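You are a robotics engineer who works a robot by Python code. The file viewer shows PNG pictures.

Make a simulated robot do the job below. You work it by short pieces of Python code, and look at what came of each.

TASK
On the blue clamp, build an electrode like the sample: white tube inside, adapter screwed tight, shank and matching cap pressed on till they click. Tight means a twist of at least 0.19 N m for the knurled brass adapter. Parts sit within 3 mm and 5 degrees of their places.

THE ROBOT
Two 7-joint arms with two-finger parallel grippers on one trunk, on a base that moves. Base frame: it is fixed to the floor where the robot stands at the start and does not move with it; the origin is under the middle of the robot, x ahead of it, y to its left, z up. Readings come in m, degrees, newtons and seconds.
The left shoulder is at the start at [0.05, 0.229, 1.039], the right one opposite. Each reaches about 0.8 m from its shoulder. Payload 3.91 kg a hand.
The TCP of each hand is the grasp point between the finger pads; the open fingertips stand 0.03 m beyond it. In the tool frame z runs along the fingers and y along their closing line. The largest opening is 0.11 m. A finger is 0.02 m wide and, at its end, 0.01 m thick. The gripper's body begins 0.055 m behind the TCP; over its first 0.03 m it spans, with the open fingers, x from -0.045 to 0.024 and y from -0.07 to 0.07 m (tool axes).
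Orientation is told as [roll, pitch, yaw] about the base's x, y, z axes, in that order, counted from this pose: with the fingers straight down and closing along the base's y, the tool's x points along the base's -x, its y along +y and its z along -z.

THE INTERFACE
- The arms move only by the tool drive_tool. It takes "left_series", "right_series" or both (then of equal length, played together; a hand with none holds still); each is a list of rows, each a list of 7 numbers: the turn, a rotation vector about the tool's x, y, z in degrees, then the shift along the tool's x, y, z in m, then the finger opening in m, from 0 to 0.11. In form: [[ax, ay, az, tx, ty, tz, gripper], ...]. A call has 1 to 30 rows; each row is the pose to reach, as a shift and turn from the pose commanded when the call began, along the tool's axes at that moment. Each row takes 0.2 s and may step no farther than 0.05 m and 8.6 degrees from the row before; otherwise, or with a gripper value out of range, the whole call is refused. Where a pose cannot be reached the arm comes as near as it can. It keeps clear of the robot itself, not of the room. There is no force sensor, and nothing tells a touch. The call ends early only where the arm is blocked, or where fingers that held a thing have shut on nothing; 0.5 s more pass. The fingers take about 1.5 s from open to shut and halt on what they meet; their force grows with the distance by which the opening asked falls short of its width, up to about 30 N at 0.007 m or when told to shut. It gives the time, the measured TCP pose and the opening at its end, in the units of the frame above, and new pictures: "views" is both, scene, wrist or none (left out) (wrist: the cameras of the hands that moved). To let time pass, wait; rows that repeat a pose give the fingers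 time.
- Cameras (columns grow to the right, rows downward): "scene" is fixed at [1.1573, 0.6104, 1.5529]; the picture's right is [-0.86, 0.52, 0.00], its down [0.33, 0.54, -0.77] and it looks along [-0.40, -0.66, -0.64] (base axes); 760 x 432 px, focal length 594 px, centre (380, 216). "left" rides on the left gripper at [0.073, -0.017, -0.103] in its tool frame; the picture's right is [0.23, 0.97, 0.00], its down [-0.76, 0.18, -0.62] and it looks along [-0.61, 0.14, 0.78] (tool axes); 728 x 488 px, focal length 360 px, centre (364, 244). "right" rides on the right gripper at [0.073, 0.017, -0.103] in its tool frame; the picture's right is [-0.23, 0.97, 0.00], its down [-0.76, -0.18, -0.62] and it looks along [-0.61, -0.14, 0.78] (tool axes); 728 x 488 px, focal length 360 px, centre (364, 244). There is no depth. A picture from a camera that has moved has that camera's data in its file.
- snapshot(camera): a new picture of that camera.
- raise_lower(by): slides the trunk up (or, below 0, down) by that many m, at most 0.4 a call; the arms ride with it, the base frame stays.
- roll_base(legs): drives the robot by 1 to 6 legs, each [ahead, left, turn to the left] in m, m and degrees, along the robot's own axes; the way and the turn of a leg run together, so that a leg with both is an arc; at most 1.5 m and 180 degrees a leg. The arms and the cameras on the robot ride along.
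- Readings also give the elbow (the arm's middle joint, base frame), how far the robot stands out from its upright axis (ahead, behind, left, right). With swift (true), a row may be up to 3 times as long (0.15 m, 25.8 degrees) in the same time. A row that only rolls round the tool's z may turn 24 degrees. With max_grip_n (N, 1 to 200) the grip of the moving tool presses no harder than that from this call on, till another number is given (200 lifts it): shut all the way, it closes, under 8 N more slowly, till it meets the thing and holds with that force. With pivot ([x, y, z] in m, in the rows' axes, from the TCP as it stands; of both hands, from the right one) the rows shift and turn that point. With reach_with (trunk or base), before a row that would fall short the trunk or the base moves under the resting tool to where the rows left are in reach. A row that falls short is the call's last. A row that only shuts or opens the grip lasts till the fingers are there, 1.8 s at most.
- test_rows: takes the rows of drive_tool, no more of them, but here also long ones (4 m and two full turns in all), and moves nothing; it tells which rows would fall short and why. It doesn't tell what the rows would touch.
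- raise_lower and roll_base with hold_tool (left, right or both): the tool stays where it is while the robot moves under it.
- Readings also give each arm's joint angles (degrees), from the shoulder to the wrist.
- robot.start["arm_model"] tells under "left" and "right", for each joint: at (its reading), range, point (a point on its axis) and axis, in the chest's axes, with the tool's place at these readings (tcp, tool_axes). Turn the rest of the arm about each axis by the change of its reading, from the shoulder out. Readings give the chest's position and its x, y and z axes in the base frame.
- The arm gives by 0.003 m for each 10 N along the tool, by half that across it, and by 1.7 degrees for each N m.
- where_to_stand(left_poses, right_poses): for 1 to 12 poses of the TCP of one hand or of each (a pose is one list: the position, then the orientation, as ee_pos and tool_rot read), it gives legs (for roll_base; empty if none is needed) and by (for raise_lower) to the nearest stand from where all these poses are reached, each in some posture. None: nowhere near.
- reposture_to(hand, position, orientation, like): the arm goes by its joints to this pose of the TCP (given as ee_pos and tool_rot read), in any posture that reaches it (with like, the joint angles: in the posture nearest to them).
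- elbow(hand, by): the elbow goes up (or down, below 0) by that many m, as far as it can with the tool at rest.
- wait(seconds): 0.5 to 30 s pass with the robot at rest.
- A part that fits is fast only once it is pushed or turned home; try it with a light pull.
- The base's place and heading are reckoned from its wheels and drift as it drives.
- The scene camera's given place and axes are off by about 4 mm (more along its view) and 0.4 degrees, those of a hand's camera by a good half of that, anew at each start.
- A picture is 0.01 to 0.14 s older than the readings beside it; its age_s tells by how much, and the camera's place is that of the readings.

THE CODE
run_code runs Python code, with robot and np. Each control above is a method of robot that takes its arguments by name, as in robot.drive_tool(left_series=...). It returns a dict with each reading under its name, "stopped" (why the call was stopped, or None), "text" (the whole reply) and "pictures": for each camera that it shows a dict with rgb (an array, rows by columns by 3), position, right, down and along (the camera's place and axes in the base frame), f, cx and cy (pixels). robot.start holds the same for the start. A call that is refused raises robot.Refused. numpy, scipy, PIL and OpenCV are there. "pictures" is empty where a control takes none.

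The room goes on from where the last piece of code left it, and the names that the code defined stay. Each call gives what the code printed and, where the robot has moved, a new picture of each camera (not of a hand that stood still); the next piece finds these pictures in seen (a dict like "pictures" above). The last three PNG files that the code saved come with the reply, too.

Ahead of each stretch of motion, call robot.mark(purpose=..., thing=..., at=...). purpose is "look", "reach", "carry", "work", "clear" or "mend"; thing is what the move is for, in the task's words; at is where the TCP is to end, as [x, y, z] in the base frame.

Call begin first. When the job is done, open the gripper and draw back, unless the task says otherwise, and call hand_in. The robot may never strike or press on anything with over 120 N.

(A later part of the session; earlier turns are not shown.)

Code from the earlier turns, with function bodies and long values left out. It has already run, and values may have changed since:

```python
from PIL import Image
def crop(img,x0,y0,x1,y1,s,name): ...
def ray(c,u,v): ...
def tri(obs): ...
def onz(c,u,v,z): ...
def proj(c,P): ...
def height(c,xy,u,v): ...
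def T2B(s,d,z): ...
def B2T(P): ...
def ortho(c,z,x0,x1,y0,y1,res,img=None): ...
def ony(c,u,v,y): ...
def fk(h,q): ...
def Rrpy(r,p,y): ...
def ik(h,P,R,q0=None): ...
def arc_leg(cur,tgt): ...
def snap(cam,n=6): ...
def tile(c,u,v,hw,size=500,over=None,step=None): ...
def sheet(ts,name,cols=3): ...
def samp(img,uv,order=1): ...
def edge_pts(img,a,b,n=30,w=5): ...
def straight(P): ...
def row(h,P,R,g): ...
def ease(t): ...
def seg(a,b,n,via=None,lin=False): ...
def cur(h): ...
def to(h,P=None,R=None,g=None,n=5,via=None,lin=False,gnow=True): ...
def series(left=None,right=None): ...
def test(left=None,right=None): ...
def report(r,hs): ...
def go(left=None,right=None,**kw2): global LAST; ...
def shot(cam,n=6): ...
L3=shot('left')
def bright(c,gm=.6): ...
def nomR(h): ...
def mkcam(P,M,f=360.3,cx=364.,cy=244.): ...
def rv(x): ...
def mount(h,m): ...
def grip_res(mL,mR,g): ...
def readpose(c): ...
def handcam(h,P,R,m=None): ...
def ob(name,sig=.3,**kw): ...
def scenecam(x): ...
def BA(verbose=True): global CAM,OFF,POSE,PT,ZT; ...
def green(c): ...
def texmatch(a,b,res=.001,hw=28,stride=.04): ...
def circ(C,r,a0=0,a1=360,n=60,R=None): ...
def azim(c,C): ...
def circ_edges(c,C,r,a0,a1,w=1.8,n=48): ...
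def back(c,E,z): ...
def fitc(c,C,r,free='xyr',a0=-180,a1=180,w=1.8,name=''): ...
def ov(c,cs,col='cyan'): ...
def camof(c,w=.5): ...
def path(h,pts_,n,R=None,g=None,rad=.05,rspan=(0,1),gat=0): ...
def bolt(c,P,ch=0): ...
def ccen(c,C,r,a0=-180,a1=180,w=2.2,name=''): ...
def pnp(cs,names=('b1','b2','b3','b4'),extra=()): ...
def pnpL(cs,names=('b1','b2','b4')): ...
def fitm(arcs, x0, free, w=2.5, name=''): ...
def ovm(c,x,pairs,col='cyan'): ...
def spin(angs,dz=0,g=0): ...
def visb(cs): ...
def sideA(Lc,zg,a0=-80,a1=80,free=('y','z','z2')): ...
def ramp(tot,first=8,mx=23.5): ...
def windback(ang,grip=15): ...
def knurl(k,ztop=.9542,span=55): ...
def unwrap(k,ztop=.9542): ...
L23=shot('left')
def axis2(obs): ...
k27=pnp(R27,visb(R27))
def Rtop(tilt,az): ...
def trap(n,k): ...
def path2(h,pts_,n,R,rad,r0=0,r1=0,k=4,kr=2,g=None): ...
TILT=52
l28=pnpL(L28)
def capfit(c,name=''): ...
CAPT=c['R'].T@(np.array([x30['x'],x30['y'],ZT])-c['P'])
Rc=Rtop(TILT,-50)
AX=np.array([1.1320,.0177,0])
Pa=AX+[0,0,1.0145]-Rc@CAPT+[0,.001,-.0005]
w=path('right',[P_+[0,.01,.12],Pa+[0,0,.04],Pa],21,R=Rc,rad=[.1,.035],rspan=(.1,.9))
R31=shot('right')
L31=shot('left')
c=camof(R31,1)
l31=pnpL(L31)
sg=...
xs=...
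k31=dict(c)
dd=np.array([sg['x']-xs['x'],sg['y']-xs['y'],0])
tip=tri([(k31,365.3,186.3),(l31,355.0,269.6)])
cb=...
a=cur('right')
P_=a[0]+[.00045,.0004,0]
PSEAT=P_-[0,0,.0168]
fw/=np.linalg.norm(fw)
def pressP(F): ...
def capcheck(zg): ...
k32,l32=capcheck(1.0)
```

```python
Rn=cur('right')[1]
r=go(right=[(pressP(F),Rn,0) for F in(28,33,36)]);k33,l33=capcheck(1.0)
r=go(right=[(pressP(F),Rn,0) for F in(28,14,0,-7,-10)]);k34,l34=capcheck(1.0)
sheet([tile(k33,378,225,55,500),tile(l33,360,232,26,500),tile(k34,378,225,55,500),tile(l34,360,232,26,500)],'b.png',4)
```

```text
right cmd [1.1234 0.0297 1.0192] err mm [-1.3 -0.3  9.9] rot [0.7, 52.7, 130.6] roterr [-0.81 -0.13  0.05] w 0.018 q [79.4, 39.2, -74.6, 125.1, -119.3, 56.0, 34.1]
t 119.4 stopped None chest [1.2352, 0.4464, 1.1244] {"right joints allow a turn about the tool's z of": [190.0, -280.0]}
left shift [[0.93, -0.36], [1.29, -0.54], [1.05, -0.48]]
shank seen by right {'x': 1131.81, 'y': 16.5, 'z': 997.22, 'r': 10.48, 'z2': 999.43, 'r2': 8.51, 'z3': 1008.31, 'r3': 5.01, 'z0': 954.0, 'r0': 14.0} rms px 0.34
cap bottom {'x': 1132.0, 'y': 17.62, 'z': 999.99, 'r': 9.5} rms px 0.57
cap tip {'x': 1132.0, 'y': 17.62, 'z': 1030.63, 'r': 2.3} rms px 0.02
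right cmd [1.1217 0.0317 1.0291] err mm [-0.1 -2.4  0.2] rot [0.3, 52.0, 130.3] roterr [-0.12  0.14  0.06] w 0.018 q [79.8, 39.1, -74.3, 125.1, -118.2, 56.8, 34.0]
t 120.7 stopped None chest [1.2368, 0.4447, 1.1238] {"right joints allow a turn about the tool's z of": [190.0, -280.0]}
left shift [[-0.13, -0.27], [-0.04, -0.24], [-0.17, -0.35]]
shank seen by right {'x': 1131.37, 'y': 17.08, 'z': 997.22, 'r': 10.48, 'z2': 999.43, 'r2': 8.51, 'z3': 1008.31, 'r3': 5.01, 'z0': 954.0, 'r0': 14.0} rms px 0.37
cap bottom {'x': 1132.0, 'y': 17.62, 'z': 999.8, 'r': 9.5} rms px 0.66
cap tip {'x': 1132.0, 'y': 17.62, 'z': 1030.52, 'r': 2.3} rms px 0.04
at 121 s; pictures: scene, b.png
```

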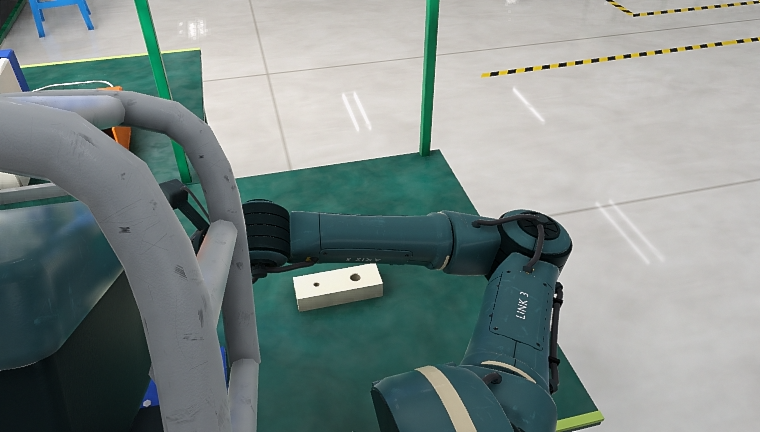

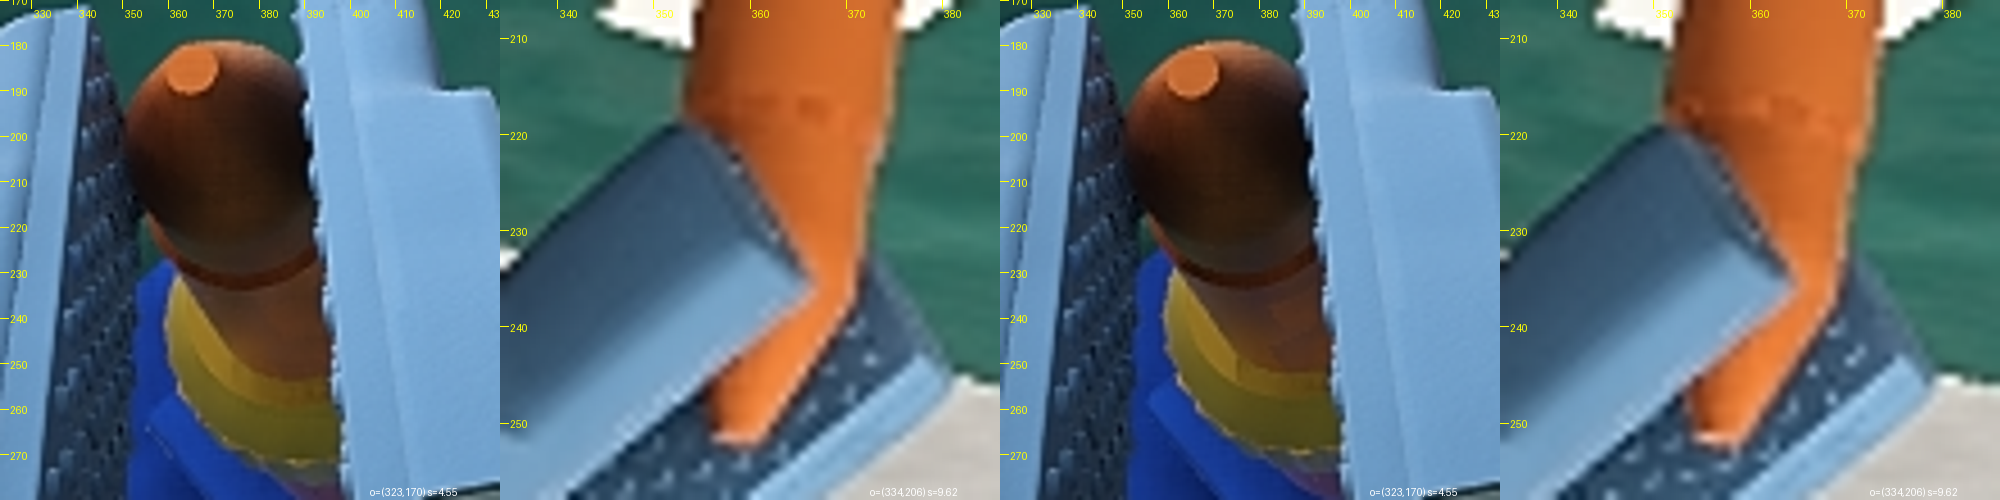

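```python
P_=pressP(3);Pe=P_-fw*.11+[0,0,.04]
robot.mark(purpose='clear',thing='matching cap',at=[float(round(x,3)) for x in Pe])
w=[(P_,Rn,0),(P_,Rn,.05)]+seg((P_,Rn,.05),(Pe,Rn,.05),8);test(right=w)
r=go(right=w)
R35=shot('right');L35=shot('left');S35=shot('scene');k35=camof(R35,1);l35=pnpL(L35)
model=dict(x=sg['x'],y=sg['y'],z=.9214,r=.0186,z2=.9548,r2=.014,r3=.0105,z4=.9975,z5=1.0135,r5=.0095,z6=1.0295,r6=.0023);mp=[('z','r'),('z2','r2'),('z4','r3'),('z5','r5'),('z6','r6')]
sheet([tile(l35,366,195,65,780,ovm(l35,model,mp))[::-1,::-1],tile(l35,366,195,65,780)[::-1,::-1],tile(L3,556,135,72,780)[::-1,::-1]],'a.png',3)
Image.fromarray(L35['rgb']).save('c.png')
```

```text
right_series max step 0.0224 0.0
every row is in reach
right cmd [1.0515 0.1154 1.0663] err mm [ 0.8 -2.5  1.9] rot [0.3, 52.0, 130.3] roterr [-0.12  0.14  0.06] w 0.0499 q [83.5, 61.2, -67.1, 140.1, -101.1, 55.9, 27.9]
t 123.4 stopped None chest [1.2358, 0.4451, 1.1229] {"right joints allow a turn about the tool's z of": [140.0, -200.0]}
left shift [[0.25, -0.14], [0.21, -0.18], [0.04, -0.18]]
at 123 s; pictures: scene, right, c.png
```

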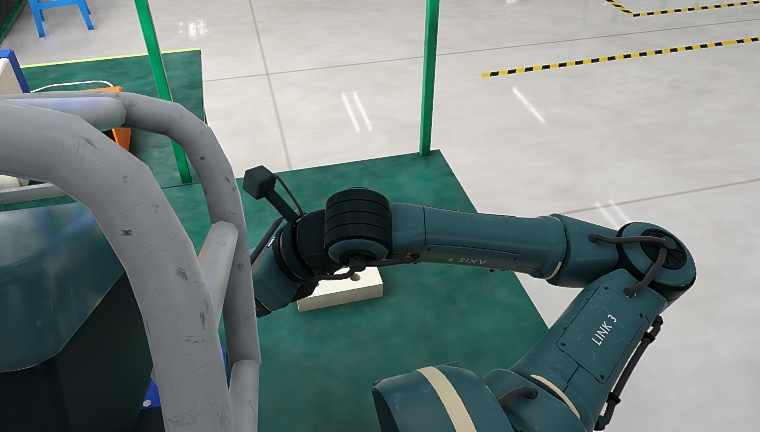

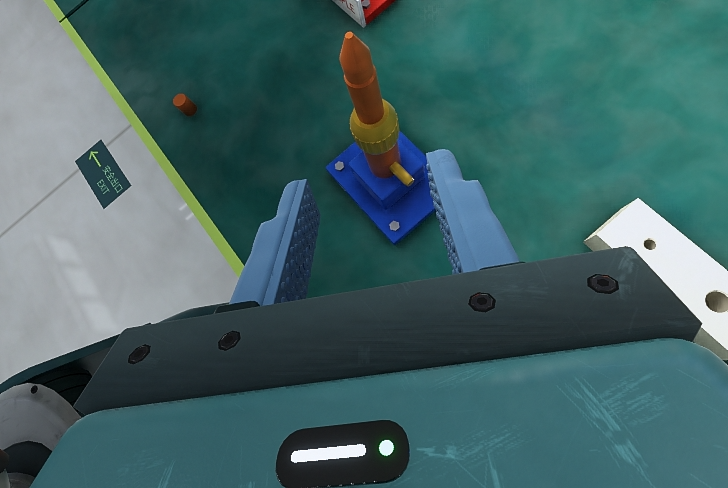

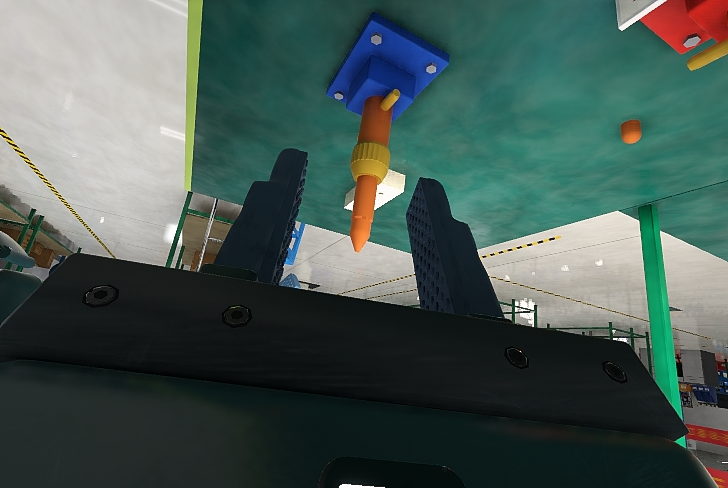

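```python
tp=fitc(k35,[sg['x'],sg['y'],1.029],.0023,w=4);print('tip',tri([(k35,*proj(k35,tp[:3])),(l35,357.6,252.0)]))
sheet([tile(l35,366,195,65,620,ovm(l35,model,mp))[::-1,::-1],tile(k35,365,95,70,620),tile(L3,556,135,72,620)[::-1,::-1],tile(L23,369,158,22,620),tile(L35,369,158,22,620),tile(L35,360,235,22,620)],'final.png',3)
```

```text
tip (array([1.1322, 0.0174, 1.0295]), [np.float64(1.623851362147308e-05), np.float64(1.6238513621495134e-05)])
at 123 s; pictures: final.png
```

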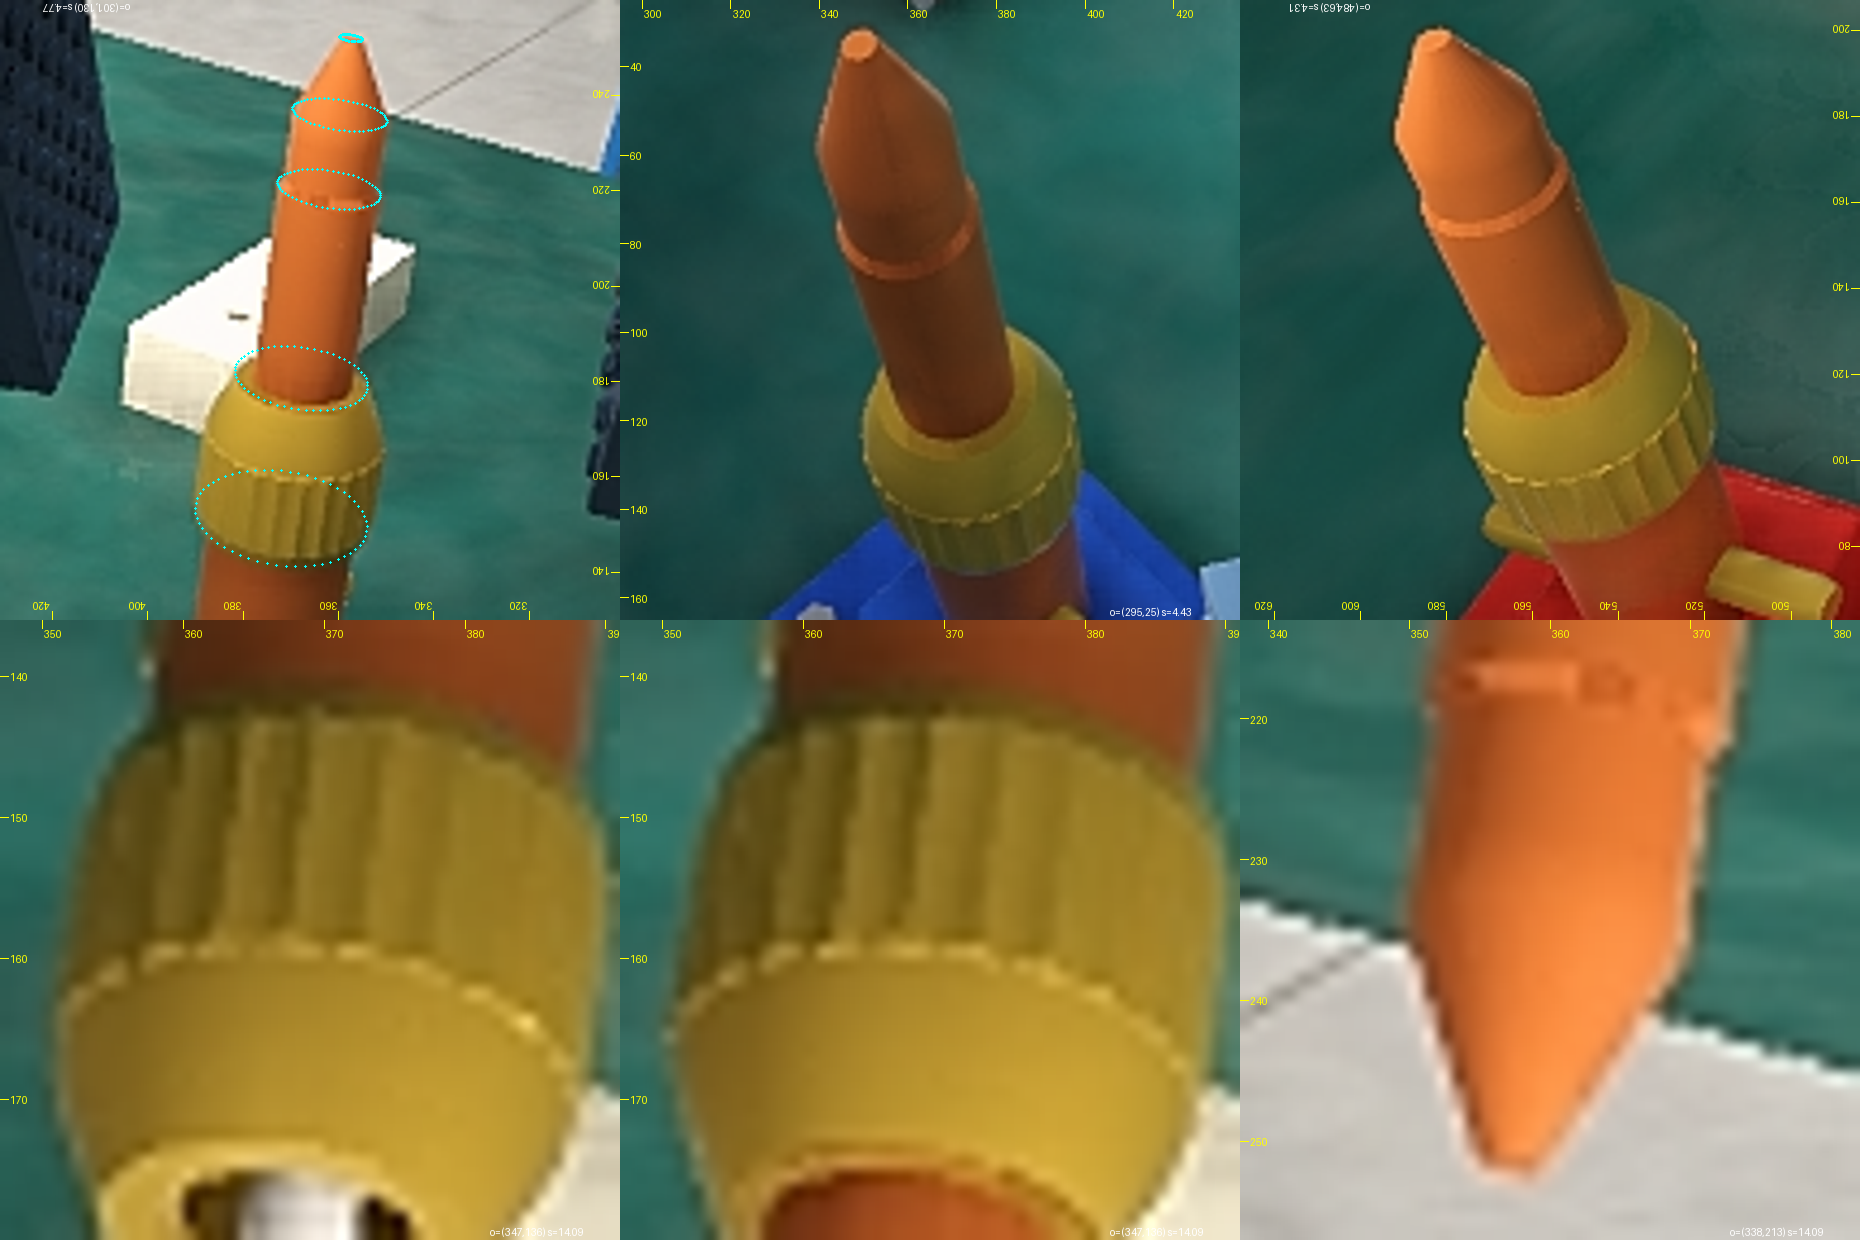

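Request:
hand_in()

```text
Handed in.
```

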